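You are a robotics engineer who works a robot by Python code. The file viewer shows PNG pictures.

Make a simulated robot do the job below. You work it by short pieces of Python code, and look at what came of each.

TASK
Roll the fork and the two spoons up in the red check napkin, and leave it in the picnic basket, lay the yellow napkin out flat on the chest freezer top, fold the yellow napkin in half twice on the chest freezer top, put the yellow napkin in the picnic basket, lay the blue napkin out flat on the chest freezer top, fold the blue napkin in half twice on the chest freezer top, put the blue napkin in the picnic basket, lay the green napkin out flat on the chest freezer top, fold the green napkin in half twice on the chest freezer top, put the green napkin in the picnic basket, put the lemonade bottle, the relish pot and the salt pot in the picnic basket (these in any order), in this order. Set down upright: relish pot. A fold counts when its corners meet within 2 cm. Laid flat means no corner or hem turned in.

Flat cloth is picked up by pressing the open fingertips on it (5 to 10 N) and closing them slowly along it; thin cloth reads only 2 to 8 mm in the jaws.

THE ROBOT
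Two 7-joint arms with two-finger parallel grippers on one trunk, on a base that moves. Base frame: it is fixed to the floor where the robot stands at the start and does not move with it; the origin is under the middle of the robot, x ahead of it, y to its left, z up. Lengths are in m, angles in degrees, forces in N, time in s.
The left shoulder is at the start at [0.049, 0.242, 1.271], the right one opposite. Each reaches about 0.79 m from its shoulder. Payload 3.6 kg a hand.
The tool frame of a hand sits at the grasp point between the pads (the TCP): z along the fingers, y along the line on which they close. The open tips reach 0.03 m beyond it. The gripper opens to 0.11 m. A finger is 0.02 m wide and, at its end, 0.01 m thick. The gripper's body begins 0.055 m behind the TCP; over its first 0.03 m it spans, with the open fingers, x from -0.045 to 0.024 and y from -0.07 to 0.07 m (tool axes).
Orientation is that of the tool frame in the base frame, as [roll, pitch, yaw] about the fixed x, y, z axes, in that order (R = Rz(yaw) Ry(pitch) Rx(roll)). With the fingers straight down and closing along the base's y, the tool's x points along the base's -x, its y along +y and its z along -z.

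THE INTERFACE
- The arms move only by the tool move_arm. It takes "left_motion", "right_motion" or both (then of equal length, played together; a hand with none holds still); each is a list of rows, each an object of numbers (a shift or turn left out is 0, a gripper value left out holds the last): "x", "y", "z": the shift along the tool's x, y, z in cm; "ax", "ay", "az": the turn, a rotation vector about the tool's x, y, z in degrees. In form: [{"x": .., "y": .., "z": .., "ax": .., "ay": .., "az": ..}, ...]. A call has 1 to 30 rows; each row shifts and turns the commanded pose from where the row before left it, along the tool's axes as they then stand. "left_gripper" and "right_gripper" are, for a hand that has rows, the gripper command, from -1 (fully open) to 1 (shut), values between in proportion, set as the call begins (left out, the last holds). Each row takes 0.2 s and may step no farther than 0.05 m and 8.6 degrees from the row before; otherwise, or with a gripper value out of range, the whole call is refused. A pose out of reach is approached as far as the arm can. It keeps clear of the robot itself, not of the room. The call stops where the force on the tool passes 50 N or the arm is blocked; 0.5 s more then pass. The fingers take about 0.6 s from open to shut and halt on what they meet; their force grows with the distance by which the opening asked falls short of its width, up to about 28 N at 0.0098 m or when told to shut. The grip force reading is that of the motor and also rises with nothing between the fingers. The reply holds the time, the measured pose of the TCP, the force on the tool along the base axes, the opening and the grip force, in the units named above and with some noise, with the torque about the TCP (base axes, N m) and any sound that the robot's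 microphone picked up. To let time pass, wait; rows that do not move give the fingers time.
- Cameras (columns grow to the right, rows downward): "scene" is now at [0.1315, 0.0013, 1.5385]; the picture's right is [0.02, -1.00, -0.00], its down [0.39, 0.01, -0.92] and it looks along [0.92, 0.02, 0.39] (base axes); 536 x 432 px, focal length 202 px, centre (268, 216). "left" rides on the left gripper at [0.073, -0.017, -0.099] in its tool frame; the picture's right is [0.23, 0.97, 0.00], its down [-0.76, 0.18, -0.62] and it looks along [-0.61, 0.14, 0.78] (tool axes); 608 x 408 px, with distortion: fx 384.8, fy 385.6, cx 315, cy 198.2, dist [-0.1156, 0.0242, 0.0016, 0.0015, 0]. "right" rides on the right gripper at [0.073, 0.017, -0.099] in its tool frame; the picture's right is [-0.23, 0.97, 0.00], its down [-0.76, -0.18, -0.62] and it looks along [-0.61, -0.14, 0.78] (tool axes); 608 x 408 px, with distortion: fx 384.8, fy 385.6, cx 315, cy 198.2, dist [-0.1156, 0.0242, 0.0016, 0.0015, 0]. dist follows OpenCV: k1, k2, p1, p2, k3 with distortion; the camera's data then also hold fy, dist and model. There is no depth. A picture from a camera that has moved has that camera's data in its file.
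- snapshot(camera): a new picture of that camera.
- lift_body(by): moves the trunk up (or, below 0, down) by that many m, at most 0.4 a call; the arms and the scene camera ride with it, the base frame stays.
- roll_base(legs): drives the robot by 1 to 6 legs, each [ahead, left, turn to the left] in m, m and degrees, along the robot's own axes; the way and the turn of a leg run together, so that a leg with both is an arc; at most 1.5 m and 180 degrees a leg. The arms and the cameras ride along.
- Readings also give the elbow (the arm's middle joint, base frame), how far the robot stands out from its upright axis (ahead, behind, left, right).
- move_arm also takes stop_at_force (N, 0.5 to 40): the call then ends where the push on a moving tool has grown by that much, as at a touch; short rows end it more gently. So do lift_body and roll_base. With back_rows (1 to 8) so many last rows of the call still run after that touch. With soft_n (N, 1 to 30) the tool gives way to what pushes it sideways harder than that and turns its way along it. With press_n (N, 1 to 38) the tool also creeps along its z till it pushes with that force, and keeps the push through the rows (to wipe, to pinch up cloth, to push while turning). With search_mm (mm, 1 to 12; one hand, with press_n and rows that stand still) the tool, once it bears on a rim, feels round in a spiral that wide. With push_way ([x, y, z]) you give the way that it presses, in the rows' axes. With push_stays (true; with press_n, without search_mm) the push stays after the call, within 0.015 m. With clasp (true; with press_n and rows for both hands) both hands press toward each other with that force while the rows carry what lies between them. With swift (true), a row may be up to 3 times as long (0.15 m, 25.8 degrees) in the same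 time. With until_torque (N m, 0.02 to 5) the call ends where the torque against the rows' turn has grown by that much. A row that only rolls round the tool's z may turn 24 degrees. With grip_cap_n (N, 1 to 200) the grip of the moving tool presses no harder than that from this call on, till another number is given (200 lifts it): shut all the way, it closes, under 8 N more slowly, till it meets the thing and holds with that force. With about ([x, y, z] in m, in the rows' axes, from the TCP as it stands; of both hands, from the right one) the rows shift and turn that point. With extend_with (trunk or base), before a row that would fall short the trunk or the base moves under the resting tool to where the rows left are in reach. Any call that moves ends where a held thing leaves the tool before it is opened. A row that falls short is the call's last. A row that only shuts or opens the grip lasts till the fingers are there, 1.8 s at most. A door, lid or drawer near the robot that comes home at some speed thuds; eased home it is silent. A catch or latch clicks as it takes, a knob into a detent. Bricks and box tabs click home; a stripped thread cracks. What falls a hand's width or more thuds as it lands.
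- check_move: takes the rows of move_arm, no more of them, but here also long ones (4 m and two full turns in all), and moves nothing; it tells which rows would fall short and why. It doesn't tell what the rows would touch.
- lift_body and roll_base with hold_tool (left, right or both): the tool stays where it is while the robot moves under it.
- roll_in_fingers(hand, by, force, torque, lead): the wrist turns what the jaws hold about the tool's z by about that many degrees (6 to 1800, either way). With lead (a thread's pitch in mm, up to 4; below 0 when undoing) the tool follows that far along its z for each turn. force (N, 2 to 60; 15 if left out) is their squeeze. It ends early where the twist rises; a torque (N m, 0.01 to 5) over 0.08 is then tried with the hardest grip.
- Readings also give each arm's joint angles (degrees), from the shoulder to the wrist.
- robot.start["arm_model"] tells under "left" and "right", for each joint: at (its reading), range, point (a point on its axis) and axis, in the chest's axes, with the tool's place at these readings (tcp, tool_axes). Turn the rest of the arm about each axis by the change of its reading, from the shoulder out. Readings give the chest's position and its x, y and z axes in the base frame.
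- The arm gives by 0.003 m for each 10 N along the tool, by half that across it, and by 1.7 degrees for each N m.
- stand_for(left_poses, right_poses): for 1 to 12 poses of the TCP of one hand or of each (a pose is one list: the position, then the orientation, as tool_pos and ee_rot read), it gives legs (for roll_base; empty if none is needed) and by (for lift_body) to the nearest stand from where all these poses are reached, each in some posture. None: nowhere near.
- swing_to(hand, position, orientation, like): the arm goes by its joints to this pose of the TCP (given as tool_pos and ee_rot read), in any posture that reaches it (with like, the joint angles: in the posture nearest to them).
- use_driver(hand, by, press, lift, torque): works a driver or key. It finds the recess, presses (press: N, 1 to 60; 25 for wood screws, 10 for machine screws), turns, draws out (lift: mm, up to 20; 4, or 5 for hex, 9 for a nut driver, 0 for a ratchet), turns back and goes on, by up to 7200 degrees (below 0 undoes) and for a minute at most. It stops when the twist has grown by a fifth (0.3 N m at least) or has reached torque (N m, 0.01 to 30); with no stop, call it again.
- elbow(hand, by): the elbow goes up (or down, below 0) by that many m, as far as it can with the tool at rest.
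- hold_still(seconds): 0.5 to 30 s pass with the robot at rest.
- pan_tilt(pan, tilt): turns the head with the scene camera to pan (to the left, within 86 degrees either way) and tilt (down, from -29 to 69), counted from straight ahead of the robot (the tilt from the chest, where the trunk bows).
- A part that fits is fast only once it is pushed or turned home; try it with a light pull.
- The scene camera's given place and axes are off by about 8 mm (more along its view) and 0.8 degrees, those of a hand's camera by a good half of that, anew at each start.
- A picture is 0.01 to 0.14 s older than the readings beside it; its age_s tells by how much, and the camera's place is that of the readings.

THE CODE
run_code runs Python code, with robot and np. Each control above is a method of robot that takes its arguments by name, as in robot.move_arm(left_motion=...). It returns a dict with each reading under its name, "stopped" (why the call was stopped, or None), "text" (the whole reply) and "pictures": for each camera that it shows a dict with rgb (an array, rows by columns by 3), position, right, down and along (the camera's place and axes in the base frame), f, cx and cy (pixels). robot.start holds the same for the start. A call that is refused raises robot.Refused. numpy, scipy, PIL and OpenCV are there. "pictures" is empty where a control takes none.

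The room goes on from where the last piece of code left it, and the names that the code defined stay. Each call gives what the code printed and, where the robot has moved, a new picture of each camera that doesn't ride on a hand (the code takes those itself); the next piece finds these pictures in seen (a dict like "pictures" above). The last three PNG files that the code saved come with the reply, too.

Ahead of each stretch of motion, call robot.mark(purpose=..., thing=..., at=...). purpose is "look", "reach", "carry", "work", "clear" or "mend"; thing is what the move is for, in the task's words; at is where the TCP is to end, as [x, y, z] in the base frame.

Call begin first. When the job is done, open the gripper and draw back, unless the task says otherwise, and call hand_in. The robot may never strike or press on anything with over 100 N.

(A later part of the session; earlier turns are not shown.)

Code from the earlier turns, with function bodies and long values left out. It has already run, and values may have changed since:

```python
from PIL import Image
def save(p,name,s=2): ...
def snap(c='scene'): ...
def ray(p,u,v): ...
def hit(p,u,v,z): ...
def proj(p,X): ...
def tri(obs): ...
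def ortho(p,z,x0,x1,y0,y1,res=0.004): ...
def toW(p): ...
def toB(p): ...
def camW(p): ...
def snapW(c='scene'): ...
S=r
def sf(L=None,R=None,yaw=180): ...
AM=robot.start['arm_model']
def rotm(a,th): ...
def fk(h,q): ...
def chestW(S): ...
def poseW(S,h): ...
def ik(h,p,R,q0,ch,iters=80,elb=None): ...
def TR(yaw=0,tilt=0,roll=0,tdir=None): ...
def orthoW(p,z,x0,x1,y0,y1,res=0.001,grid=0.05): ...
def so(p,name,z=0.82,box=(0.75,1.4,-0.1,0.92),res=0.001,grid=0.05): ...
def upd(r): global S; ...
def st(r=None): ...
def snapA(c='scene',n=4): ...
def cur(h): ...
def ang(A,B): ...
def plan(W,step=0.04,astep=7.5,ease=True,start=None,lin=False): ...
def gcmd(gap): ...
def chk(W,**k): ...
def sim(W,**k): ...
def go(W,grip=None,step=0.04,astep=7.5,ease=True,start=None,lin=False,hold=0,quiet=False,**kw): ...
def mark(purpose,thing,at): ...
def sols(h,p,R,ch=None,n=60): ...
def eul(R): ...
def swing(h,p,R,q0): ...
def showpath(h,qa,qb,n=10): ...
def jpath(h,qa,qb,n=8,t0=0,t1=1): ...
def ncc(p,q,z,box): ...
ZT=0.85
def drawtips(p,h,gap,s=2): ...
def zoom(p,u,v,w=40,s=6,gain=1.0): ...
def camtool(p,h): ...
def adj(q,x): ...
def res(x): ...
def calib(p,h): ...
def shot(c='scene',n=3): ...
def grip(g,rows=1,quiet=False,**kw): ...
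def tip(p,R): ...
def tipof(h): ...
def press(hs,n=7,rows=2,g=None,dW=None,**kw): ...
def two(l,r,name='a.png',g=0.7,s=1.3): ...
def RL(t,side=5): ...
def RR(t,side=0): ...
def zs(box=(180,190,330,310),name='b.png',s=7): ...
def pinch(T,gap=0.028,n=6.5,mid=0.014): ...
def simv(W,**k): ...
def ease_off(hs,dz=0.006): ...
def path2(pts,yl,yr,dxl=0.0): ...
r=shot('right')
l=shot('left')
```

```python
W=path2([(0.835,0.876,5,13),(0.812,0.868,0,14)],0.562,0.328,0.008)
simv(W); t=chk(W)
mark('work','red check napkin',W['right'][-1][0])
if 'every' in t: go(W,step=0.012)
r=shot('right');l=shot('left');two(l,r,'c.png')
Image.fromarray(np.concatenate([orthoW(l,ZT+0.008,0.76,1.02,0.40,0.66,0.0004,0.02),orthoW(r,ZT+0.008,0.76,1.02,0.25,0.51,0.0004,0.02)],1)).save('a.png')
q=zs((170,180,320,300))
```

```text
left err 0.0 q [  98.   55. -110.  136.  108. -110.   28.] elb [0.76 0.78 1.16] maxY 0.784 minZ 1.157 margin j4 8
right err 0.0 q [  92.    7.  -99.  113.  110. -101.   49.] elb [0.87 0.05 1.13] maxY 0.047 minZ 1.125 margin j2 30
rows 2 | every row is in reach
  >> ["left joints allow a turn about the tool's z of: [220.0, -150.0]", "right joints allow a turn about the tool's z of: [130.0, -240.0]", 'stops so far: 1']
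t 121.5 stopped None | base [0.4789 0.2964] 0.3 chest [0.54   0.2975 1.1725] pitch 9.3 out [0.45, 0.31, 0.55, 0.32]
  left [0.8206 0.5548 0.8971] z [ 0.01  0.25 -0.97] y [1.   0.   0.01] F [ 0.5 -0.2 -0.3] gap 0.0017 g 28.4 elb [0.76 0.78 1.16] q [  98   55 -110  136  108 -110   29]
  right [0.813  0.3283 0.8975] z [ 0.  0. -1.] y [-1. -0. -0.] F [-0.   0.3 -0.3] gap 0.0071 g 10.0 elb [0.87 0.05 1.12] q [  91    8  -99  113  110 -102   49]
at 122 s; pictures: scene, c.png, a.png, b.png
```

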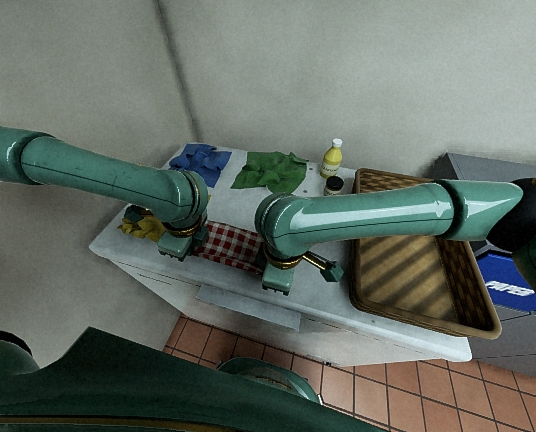

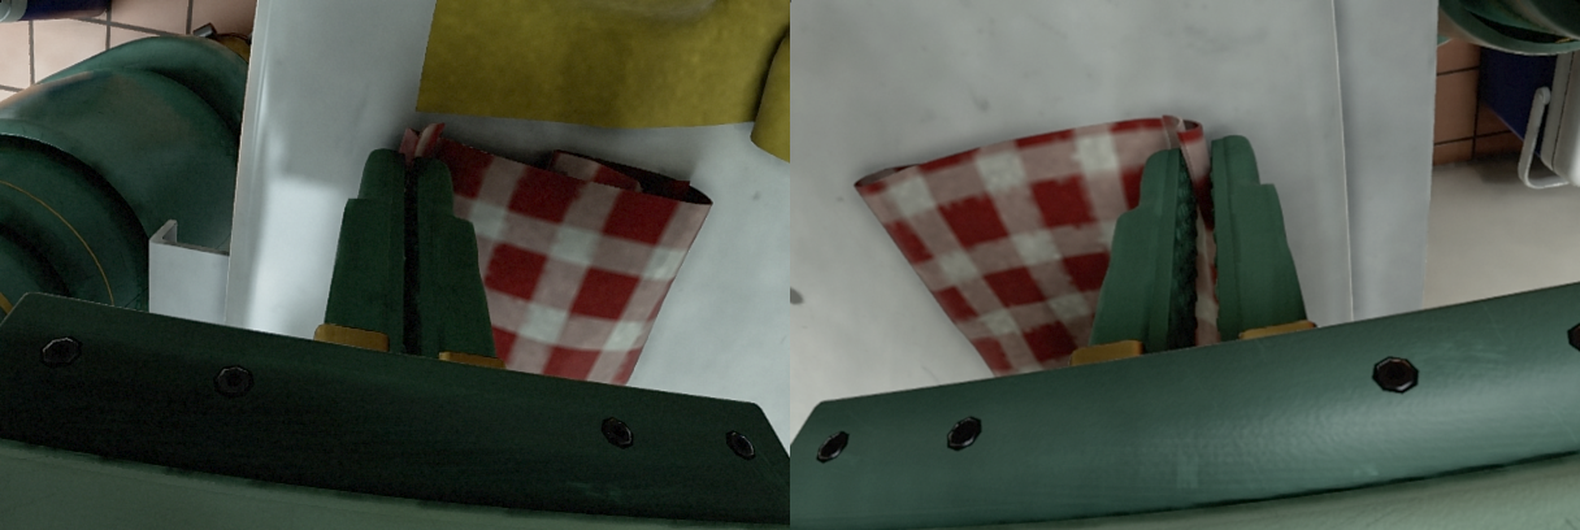

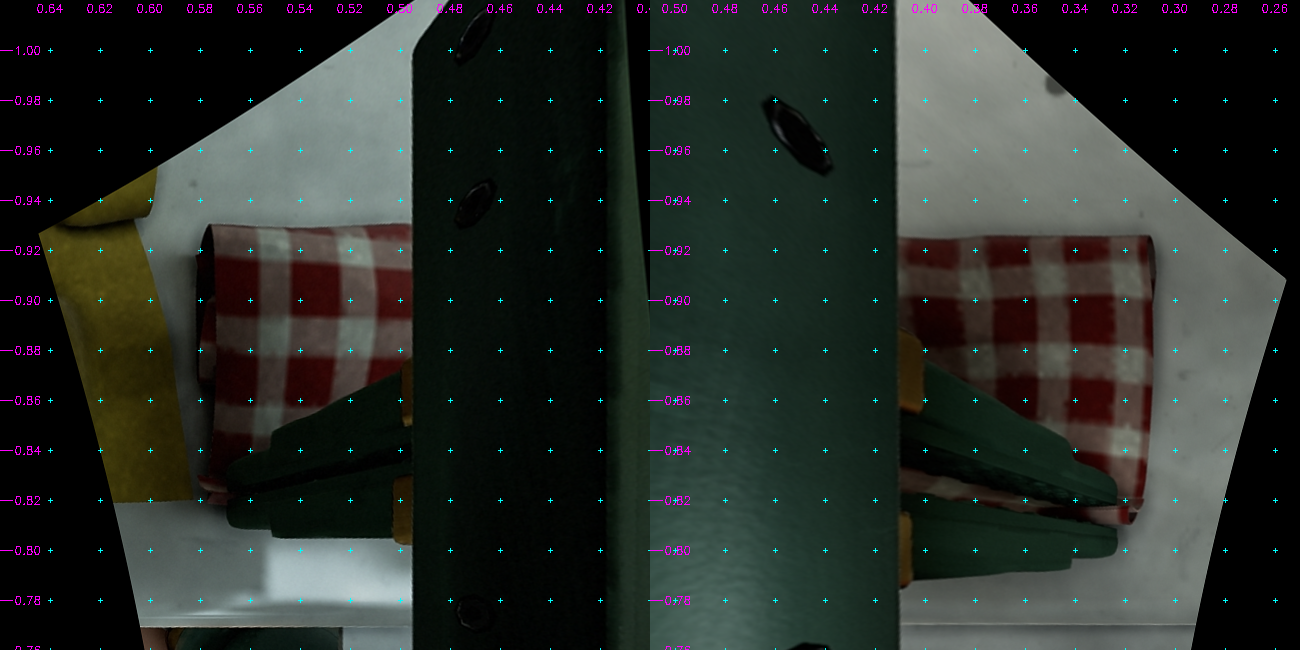

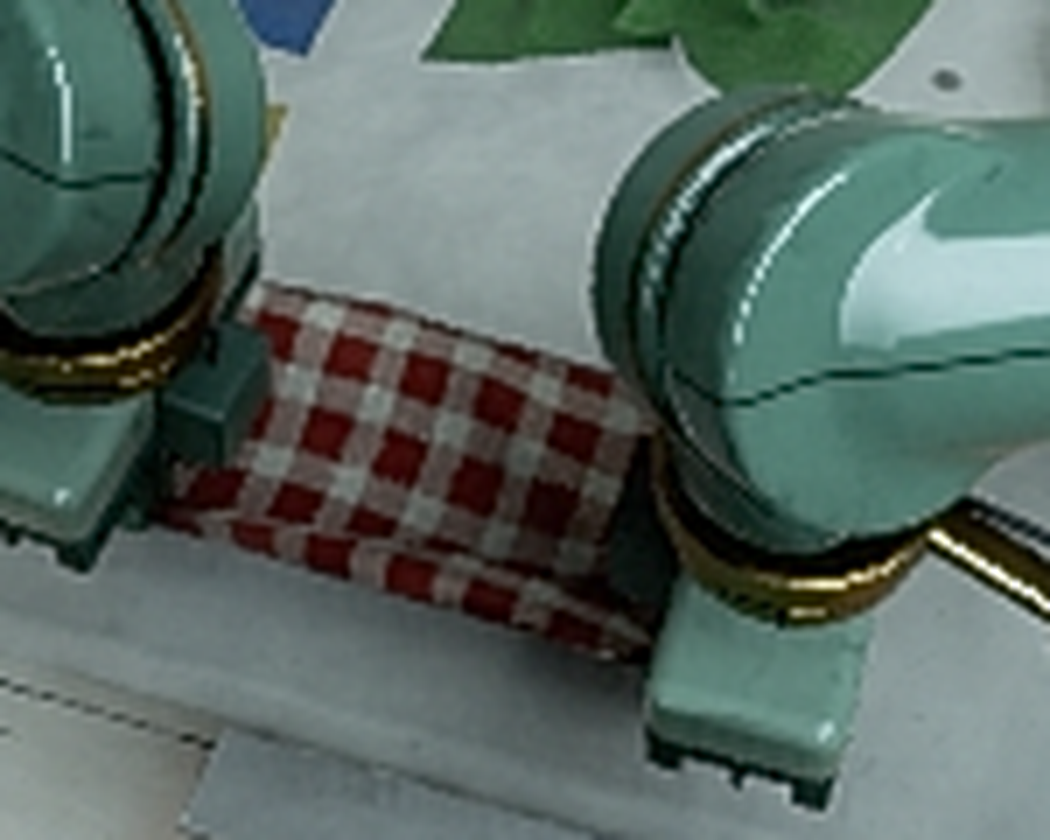

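```python
mark('clear','red check napkin',(0.812,0.33,0.93))
grip({'left':0.02,'right':0.022},quiet=True)
Rw=TR(-90,35,tdir=90); Rg=TR(90,8,tdir=90)
W={'left':[(tip((0.812,0.562,0.905),RL(0,15)),RL(0,15)),((0.93,0.69,1.03),Rw)],'right':[(tip((0.804,0.33,0.905),RR(0)),RR(0)),(tip((0.89,0.445,0.92),Rg),Rg)]}
simv(W); t=chk(W)
mark('reach','red check napkin',(0.897,0.45,0.883))
if 'every' in t: go(W,step=0.035,grip={'right':0.022})
r=shot('right');l=shot('left');two(l,r,'c.png')
so(r,'a.png',ZT+0.012,(0.76,1.02,0.30,0.64),0.0004,0.02)
q=zs((110,160,320,300))
```

```text
left err 0.0 q [ 120.   58. -113.  114.  131. -140.   15.] elb [0.73 0.79 1.23] maxY 0.791 minZ 1.167 margin j4 4
right err 0.0 q [  92.   -7.  -88.   83.  114. -101.   32.] elb [0.86 0.13 1.13] maxY 0.126 minZ 1.131 margin j2 16
rows 8 | every row is in reach
  >> ["left joints allow a turn about the tool's z of: [200.0, -170.0]", "right joints allow a turn about the tool's z of: [180.0, -220.0]", 'stops so far: 1']
t 124.5 stopped None | base [0.4789 0.2964] 0.2 chest [0.54   0.2975 1.1722] pitch 9.3 out [0.51, 0.31, 0.56, 0.3]
  left [0.9305 0.69   1.0302] z [-0.    0.58 -0.82] y [ 1.  0. -0.] F [0.3 0.6 0.2] gap 0.0197 g 0.0 elb [0.73 0.79 1.23] q [ 122   58 -115  114  130 -139   14]
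  right [0.8902 0.4407 0.9498] z [ 0.    0.14 -0.99] y [-1.  0. -0.] F [-0.4 -0.1 -0.1] gap 0.0223 g 0.0 elb [0.86 0.13 1.13] q [  92   -7  -88   83  114 -101   32]
at 124 s; pictures: scene, c.png, a.png, b.png
```

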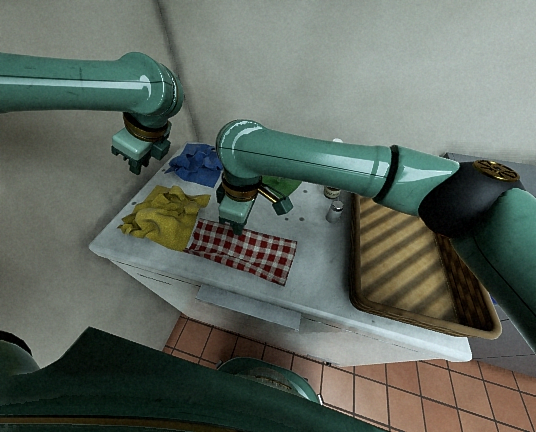

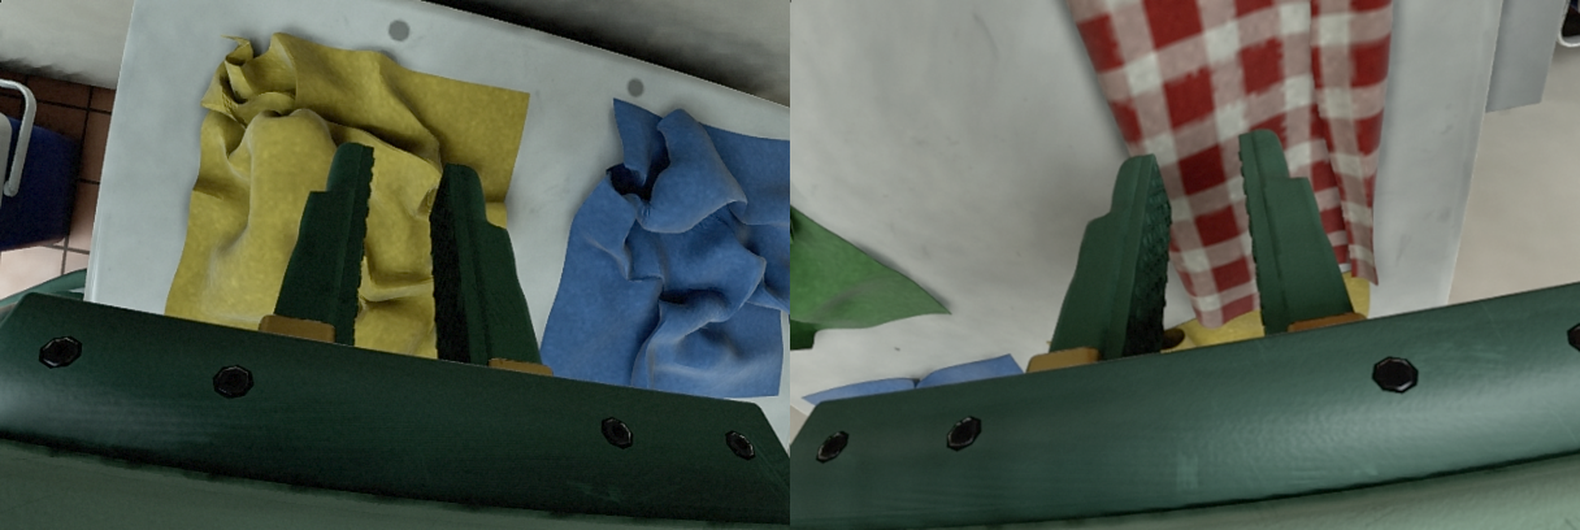

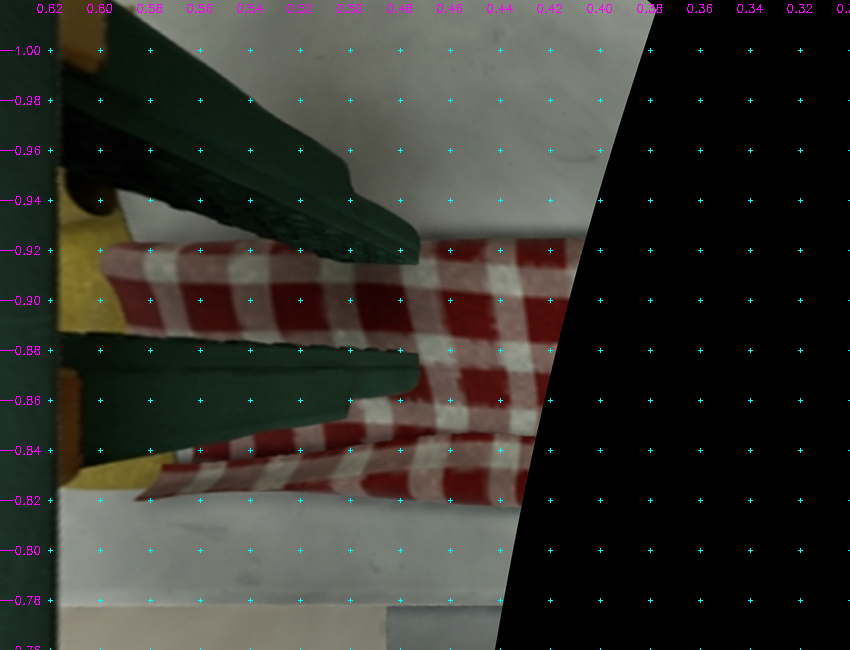

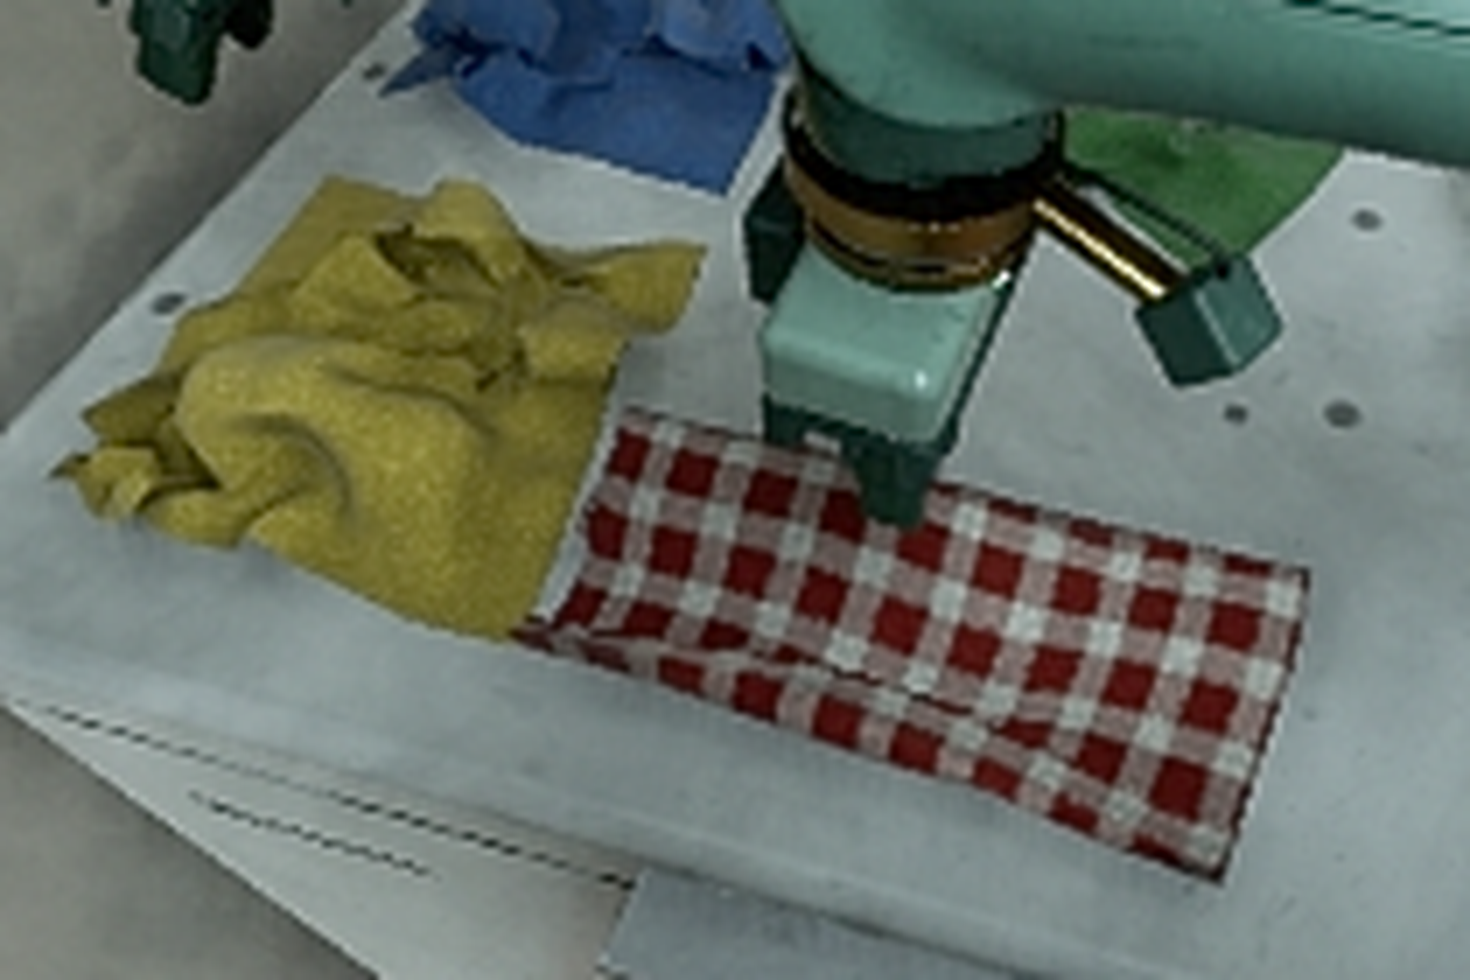

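```python
lY=l
Rg=TR(90,6,tdir=90)
go({'right':[(tip((0.896,0.456,0.895),Rg),Rg)]},grip={'right':0.076},step=0.015,quiet=True)
go({'right':[(tip((0.896,0.457,0.854),Rg),Rg)]},step=0.005,stop_at_force=3,quiet=True); print(tipof('right'))
r=shot('right'); save(r,'a.png',2)
```

```text
>> ["right joints allow a turn about the tool's z of: [170.0, -210.0]", 'stops so far: 1']
  >> ["right joints allow a turn about the tool's z of: [170.0, -200.0]", 'stops so far: 1']
[0.896  0.4566 0.854 ]
at 128 s; pictures: scene, a.png
```

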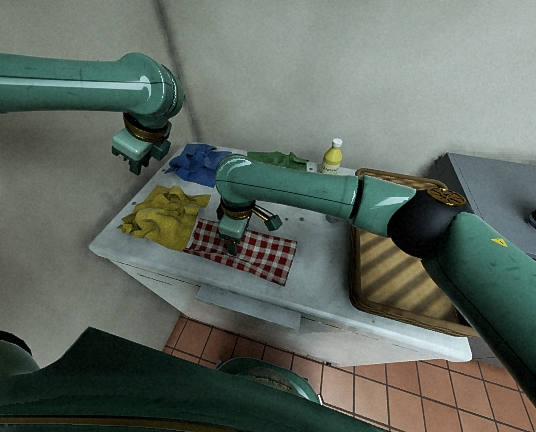

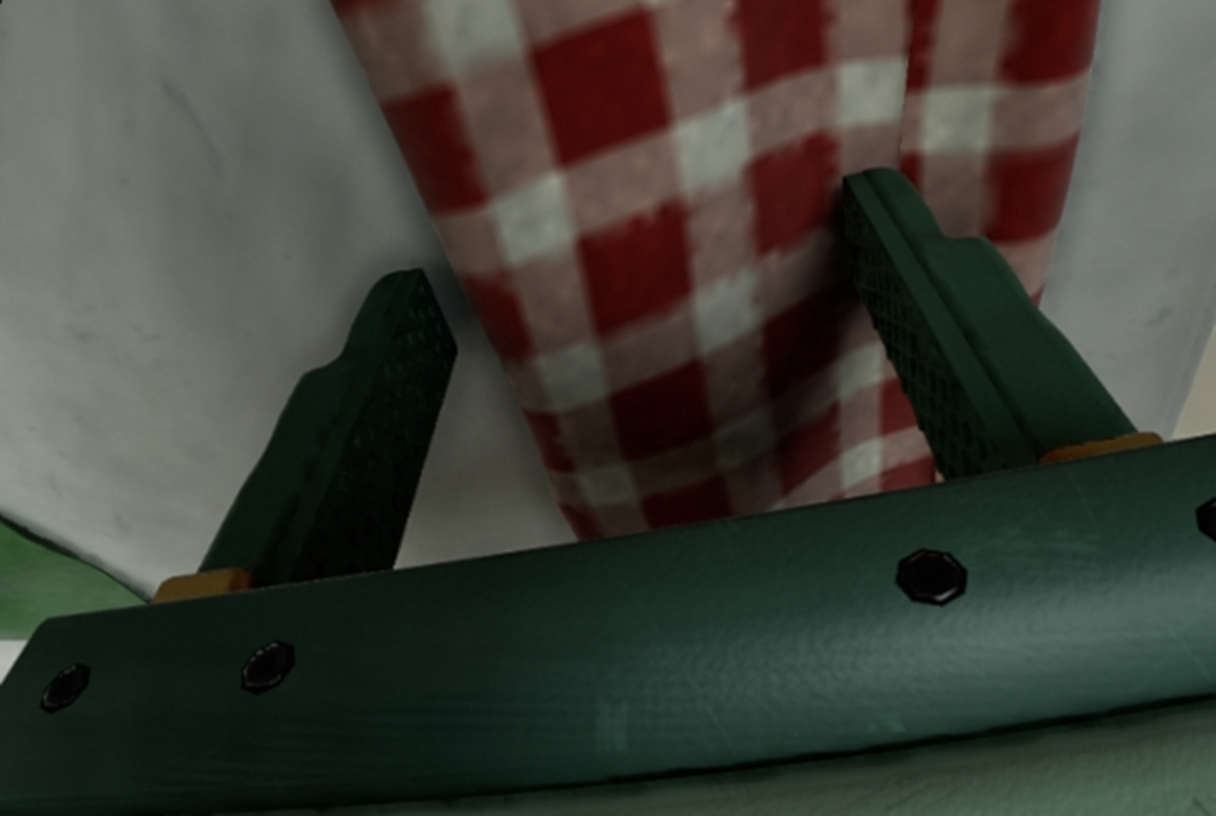

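```python
grip({'right':0.0},rows=2,grip_cap_n=24)
r=shot('right')
mark('work','red check napkin',(0.90,0.44,0.98))
go({'right':[(cur('right')[0]+[0,0,0.03],None),(cur('right')[0]+[0.0,-0.015,0.095],None)]},step=0.02)
r2=shot('right'); two(r,r2)
q=zs((150,160,330,310))
```

```text
t 130.2 stopped None | base [0.4789 0.2964] 0.3 chest [0.54   0.2975 1.1722] pitch 9.3 out [0.51, 0.31, 0.56, 0.3]
  left [0.9303 0.6899 1.0297] z [-0.    0.58 -0.82] y [ 1. -0. -0.] F [ 0.4  0.6 -0.2] gap 0.0197 g 0.1 elb [0.73 0.79 1.23] q [ 122   58 -115  114  130 -139   14]
  right [0.8953 0.4537 0.8839] z [ 0.    0.1  -0.99] y [-1.  0. -0.] F [ 0.4 -0.2  1.5] gap 0.0092 g 22.7 elb [0.85 0.15 1.09] q [ 85 -11 -92  75 106 -97  27]
  >> ["right joints allow a turn about the tool's z of: [180.0, -230.0]", 'stops so far: 1']
t 132.0 stopped None | base [0.4789 0.2964] 0.3 chest [0.5402 0.2977 1.1721] pitch 9.3 out [0.51, 0.31, 0.56, 0.3]
  left [0.9305 0.6902 1.0294] z [-0.    0.58 -0.82] y [ 1. -0. -0.] F [ 0.4  0.7 -0.2] gap 0.0197 g 0.0 elb [0.73 0.79 1.23] q [ 122   58 -115  114  130 -139   14]
  right [0.8962 0.4383 0.9792] z [ 0.    0.1  -0.99] y [-1.  0. -0.] F [ 0.  -0.1 -1.7] gap 0.0092 g 22.4 elb [0.87 0.13 1.16] q [  97   -8  -87   82  120 -105   33]
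at 133 s; pictures: scene, a.png, b.png
```

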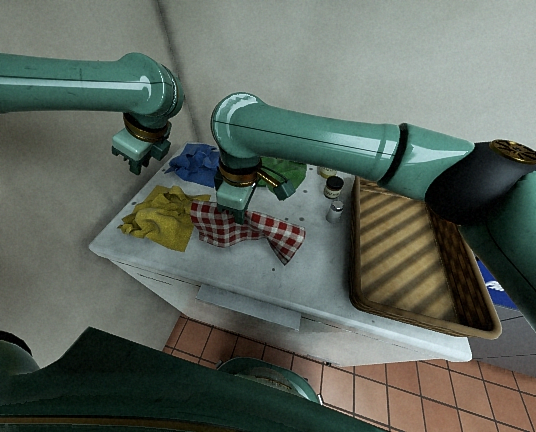

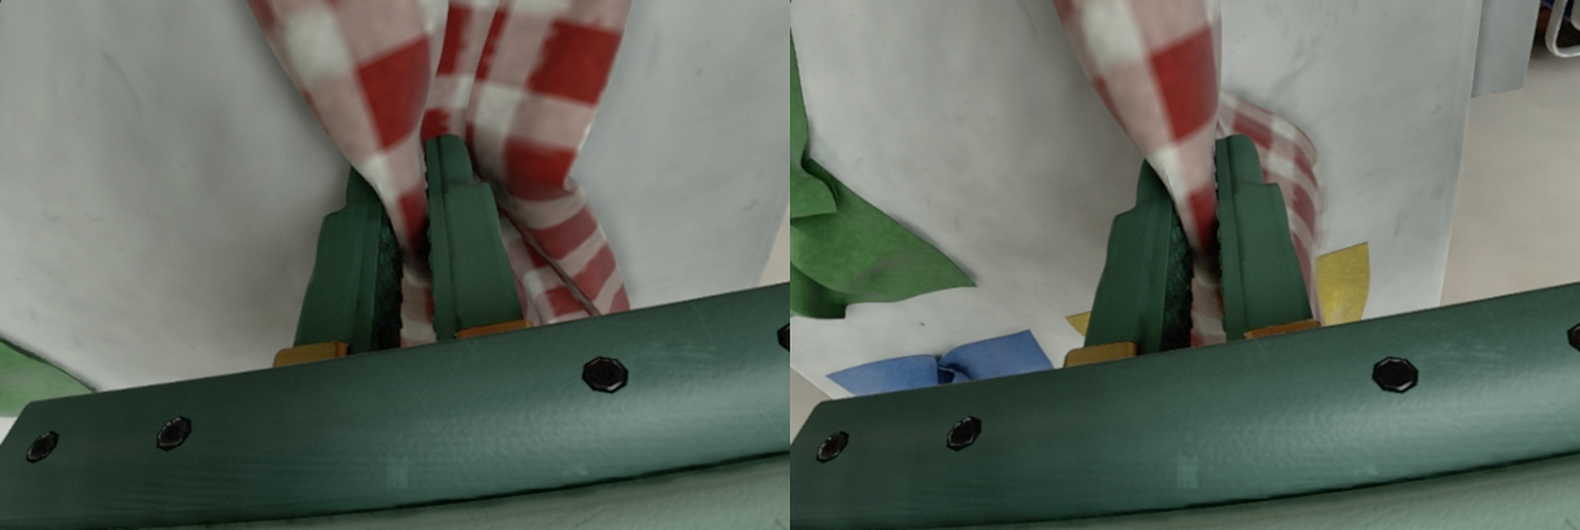

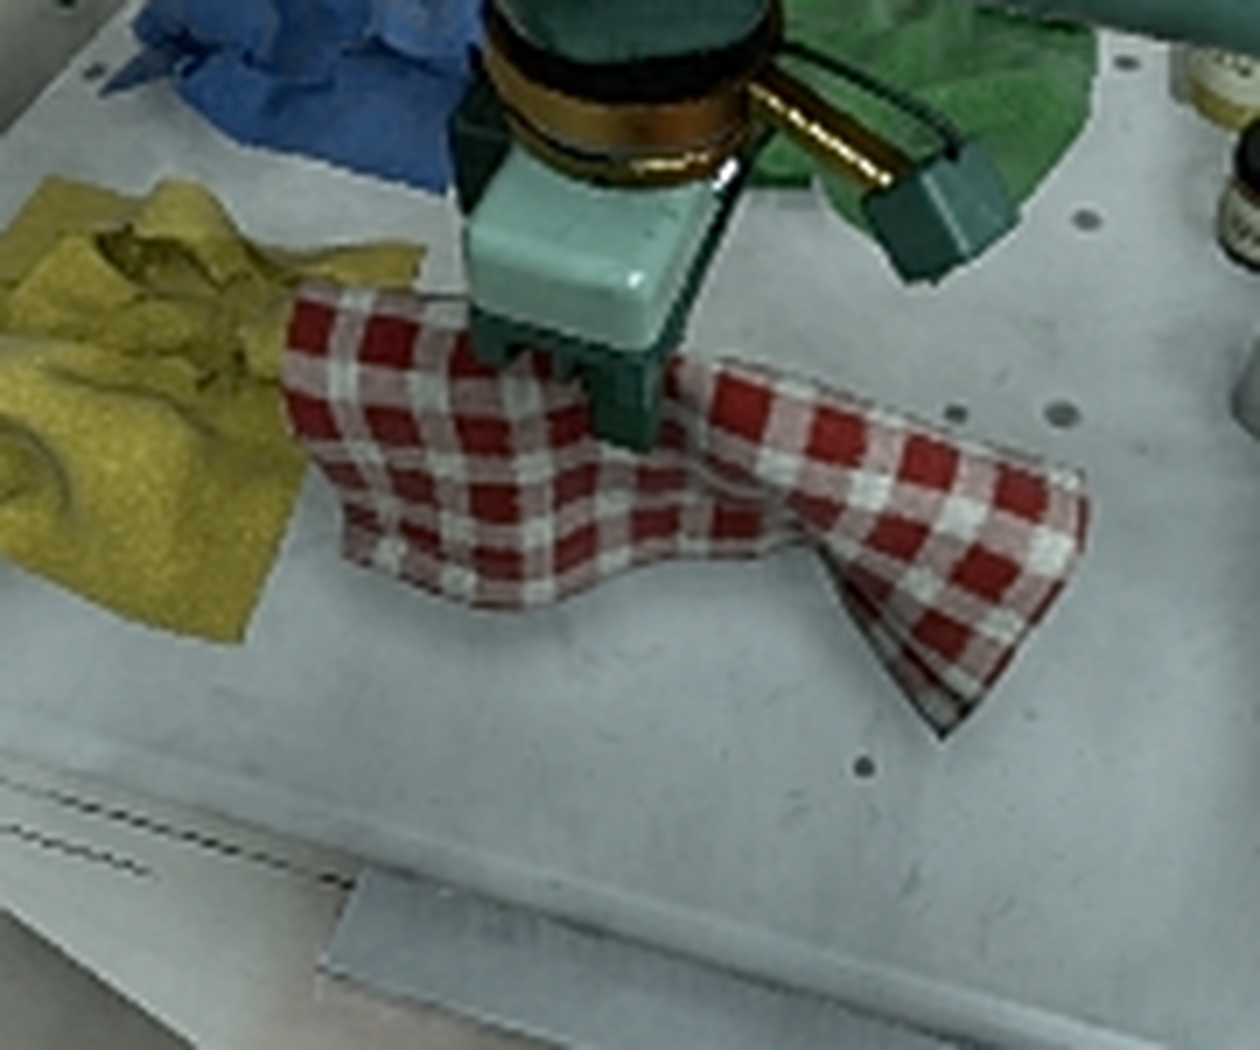

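```python
R0_=TR(0,6,tdir=0)
W={'right':[(tip((0.90,0.38,1.0),TR(75,6)),TR(75,6)),(tip((0.955,0.15,1.02),TR(15,6)),TR(15,6)),(tip((0.985,0.035,0.985),R0_),R0_)]}
simv(W); t=chk(W)
mark('carry','red check napkin',(0.985,0.115,0.89))
if 'every' in t: go(W,step=0.035,astep=6)
r=shot('right'); save(r,'a.png',2)
q=zs((300,150,520,345),s=5); so(q,'c.png',ZT+0.005,(0.74,1.3,-0.15,0.3),0.0007)
```

```text
right err 0.0 q [ 113.   54. -101.  107.  124. -101.   85.] elb [ 0.77 -0.18  1.21] maxY 0.117 minZ 1.168 margin j2 18
rows 15 | every row is in reach
  >> ["right joints allow a turn about the tool's z of: [100.0, -290.0]", 'stops so far: 1']
t 137.5 stopped None | base [0.4789 0.2964] 0.3 chest [0.5398 0.2972 1.1728] pitch 9.3 out [0.54, 0.31, 0.56, 0.54]
  left [0.9304 0.6898 1.0297] z [-0.    0.58 -0.82] y [ 1. -0. -0.] F [ 0.3  0.1 -0.2] gap 0.0197 g 0.0 elb [0.73 0.79 1.23] q [ 122   58 -115  114  130 -138   14]
  right [0.9827 0.0362 1.015 ] z [ 0.1  0.  -1. ] y [-0.  1.  0.] F [ 0.3  0.4 -1.4] gap 0.009 g 21.8 elb [ 0.77 -0.18  1.21] q [ 112   54 -101  107  125 -101   85]
at 138 s; pictures: scene, a.png, b.png, c.png
```

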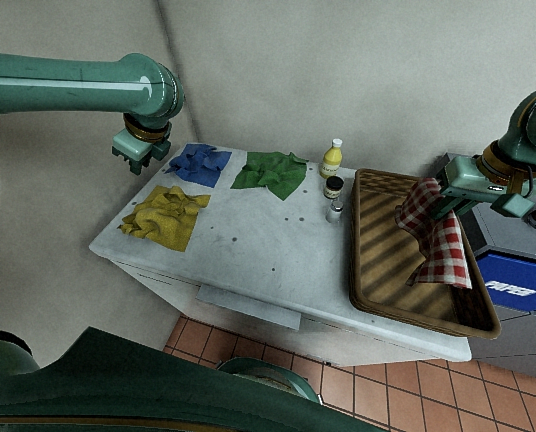

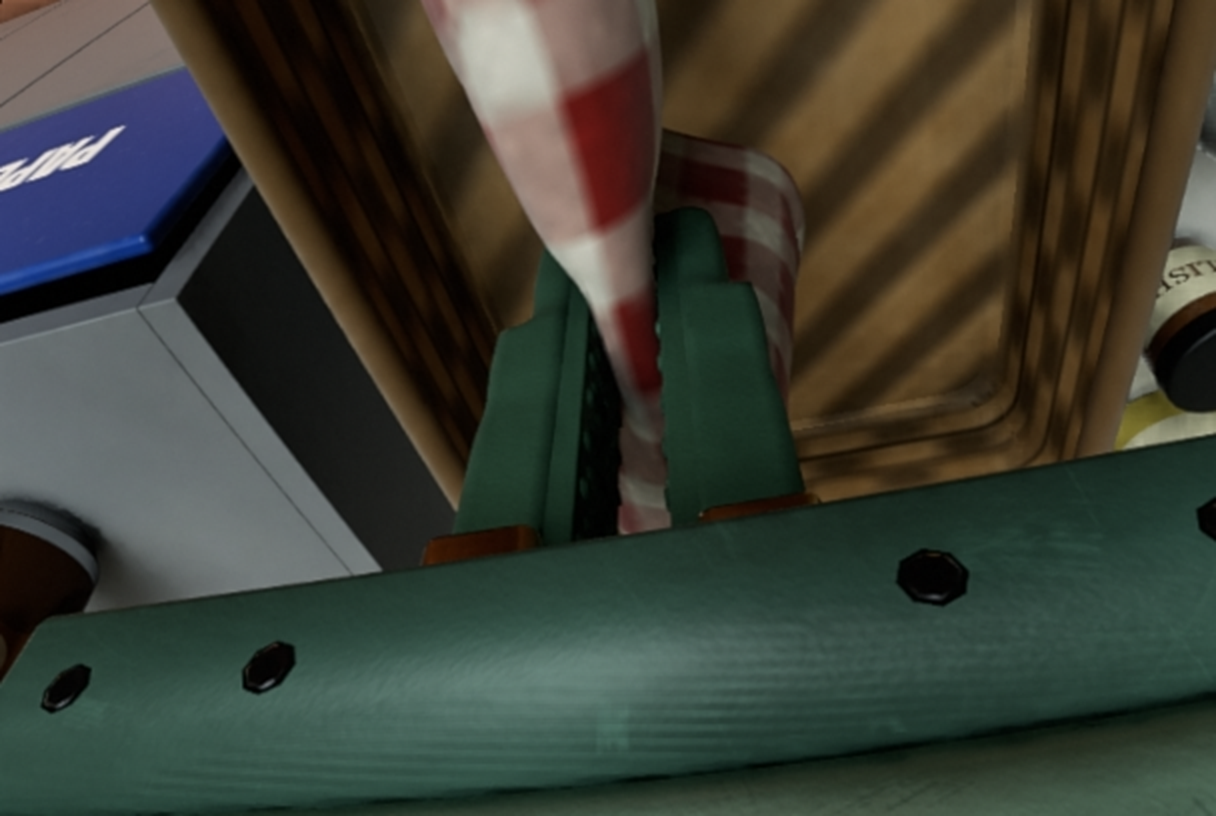

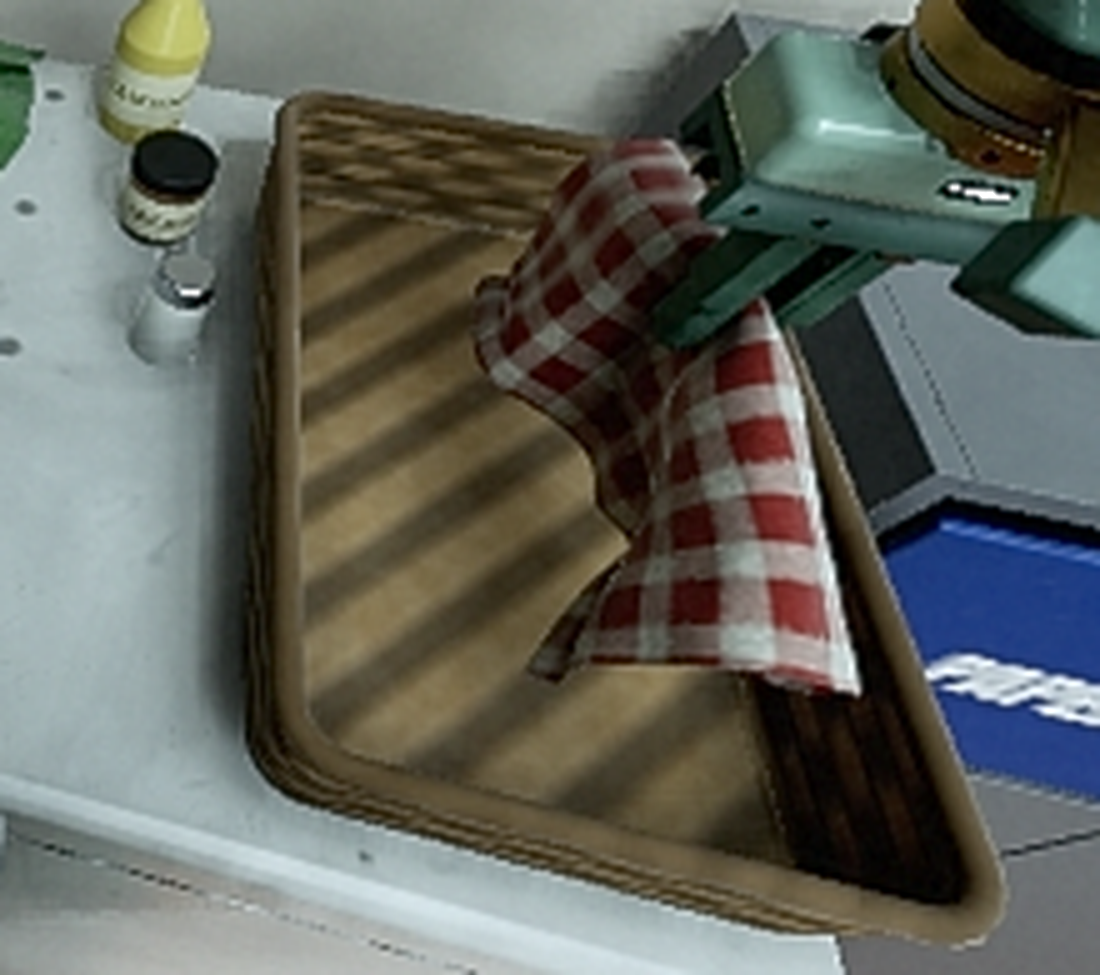

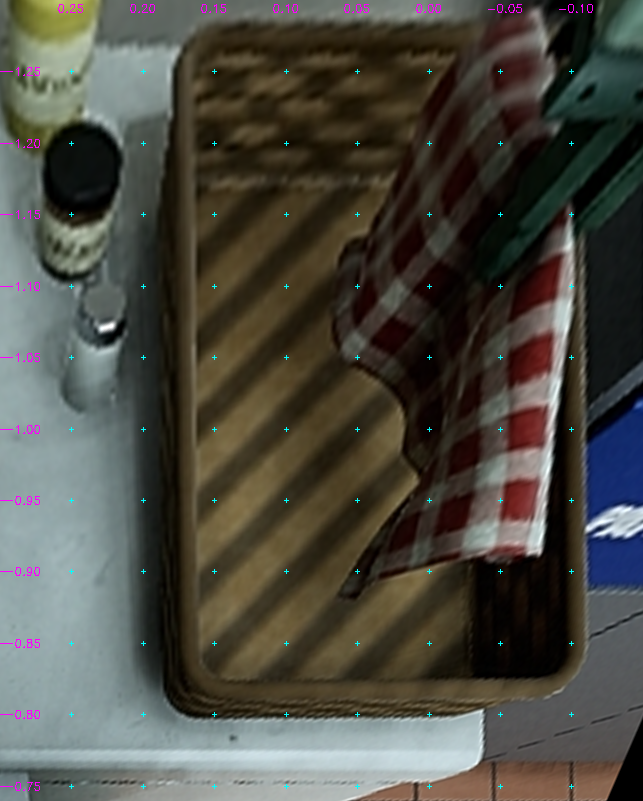

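```python
print(tri([(r,400,105),(q,398,226)]))
def RX(a): return rotm([1,0,0],np.radians(a))@R0_
W={'right':[(tip((0.985,0.012,0.945),RX(-22)),RX(-22)),(tip((0.985,0.022,0.918),RX(-22)),RX(-22)),(tip((0.985,0.055,0.897),RX(-18)),RX(-18))]}
simv(W); t=chk(W)
if 'every' in t: go(W,step=0.015,astep=6)
r=shot('right'); save(r,'a.png',2)
q=zs((330,160,510,345),s=5)
```

```text
(array([1.0331, 0.0787, 0.8866]), [0.0089, 0.0089])
right err 0.0 q [ 106.   39. -110.  105.  111. -105.  100.] elb [ 0.82 -0.12  1.19] maxY -0.116 minZ 1.189 margin j3 35
rows 6 | every row is in reach
  >> ["right joints allow a turn about the tool's z of: [80.0, -290.0]", 'stops so far: 1']
t 140.8 stopped None | base [0.4789 0.2964] 0.3 chest [0.5399 0.2973 1.1728] pitch 9.3 out [0.54, 0.31, 0.56, 0.49]
  left [0.9305 0.6899 1.0296] z [-0.    0.58 -0.82] y [ 1. -0. -0.] F [ 0.2  0.  -0.1] gap 0.0197 g 0.1 elb [0.73 0.79 1.23] q [ 122   58 -115  114  130 -138   14]
  right [0.9826 0.0641 0.9247] z [ 0.11 -0.31 -0.94] y [ 0.    0.95 -0.31] F [-0.1  0.4 -1.1] gap 0.009 g 23.2 elb [ 0.82 -0.12  1.19] q [ 106   39 -111  105  111 -105  101]
at 141 s; pictures: scene, a.png, b.png
```

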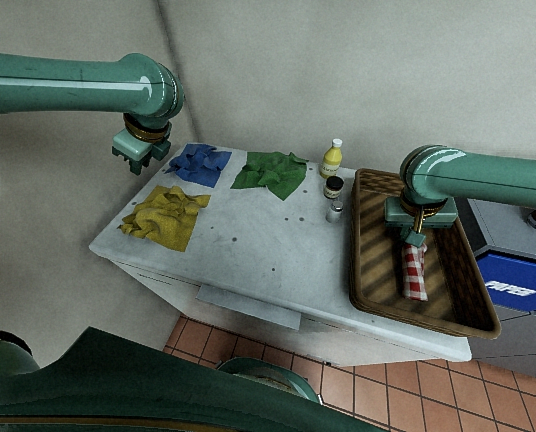

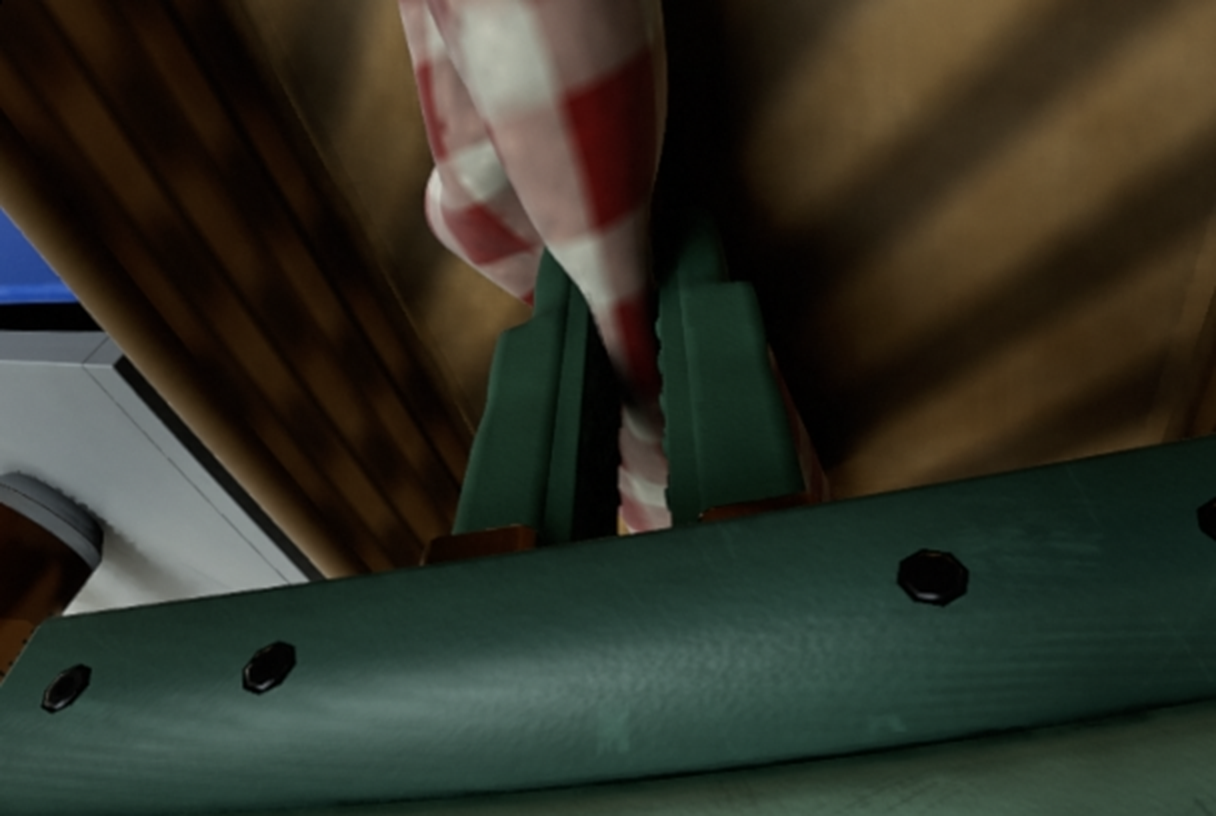

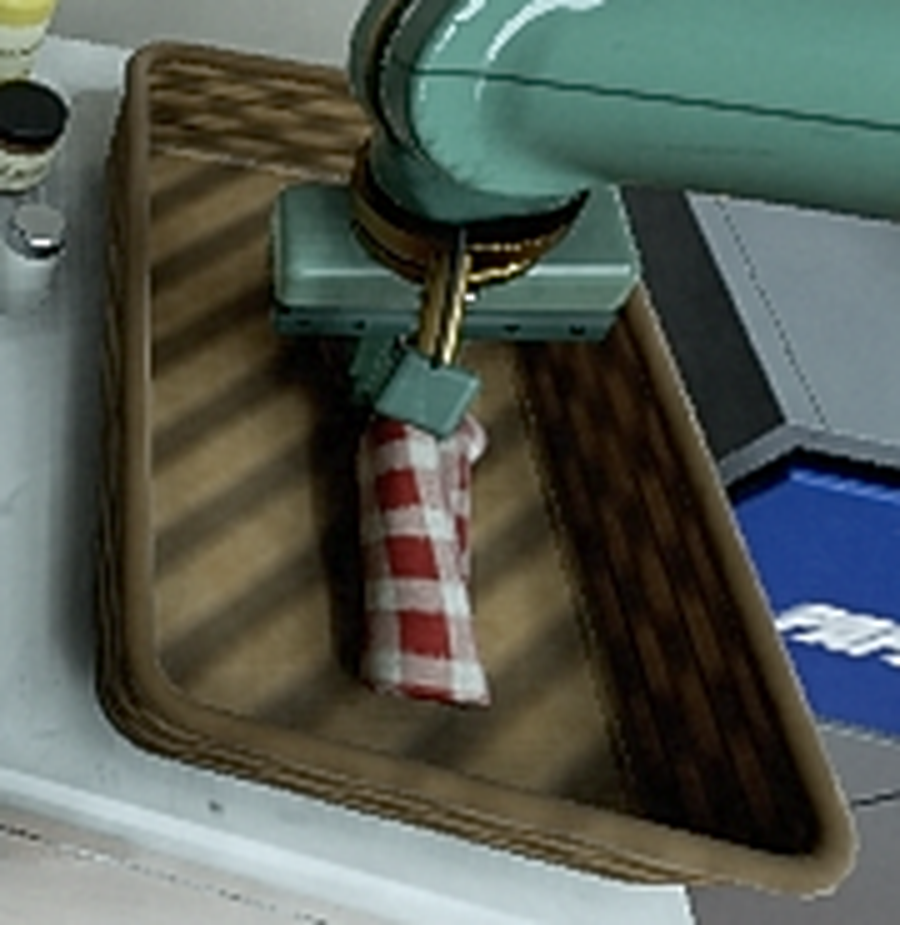

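```python
W={'right':[(tip((0.985,0.092,0.882),RX(0)),RX(0)),(tip((0.985,0.122,0.873),RX(18)),RX(18))]}
simv(W); t=chk(W)
if 'every' in t: go(W,step=0.012,astep=6,quiet=True)
go({'right':[(tip((0.985,0.127,0.861),RX(18)),RX(18))]},step=0.005,stop_at_force=2.5); print(tipof('right'))
r=shot('right'); save(r,'a.png',2)
q=zs((330,160,510,345),s=5)
```

```text
right err 0.0 q [ 90.  51. -94. 105. 107. -73.  76.] elb [ 0.78 -0.17  1.13] maxY -0.121 minZ 1.133 margin j4 38
rows 6 | every row is in reach
  >> ["right joints allow a turn about the tool's z of: [100.0, -250.0]", 'stops so far: 1']
  >> ["right joints allow a turn about the tool's z of: [100.0, -250.0]", 'stops so far: 1', "stopped in row 4 (right hand): the force on the tool changed by as much as was asked; the commanded pose now lies on the row's line, as far along as the tool got"]
  !! right off by [-0.0003 -0.0023  0.0056]
t 144.2 stopped stopped in row 4 (right hand): the force on the tool changed by as much as was asked; the commanded pose now lies on the row's line, as far along as the tool got | base [0.4789 0.2964] 0.3 chest [0.5396 0.2974 1.1728] pitch 9.2 out [0.54, 0.31, 0.56, 0.53]
  left [0.9302 0.6899 1.0296] z [-0.    0.58 -0.82] y [ 1. -0. -0.] F [ 0.3  0.2 -0.1] gap 0.0197 g 0.1 elb [0.73 0.79 1.23] q [ 122   58 -115  114  130 -138   14]
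  right [0.9816 0.1155 0.895 ] z [ 0.11  0.31 -0.95] y [-0.    0.95  0.31] F [-0.1 -0.   0.1] gap 0.0088 g 21.6 elb [ 0.78 -0.16  1.13] q [ 89  50 -94 105 106 -73  76]
[0.9848 0.1247 0.8666]
at 145 s; pictures: scene, a.png, b.png
```

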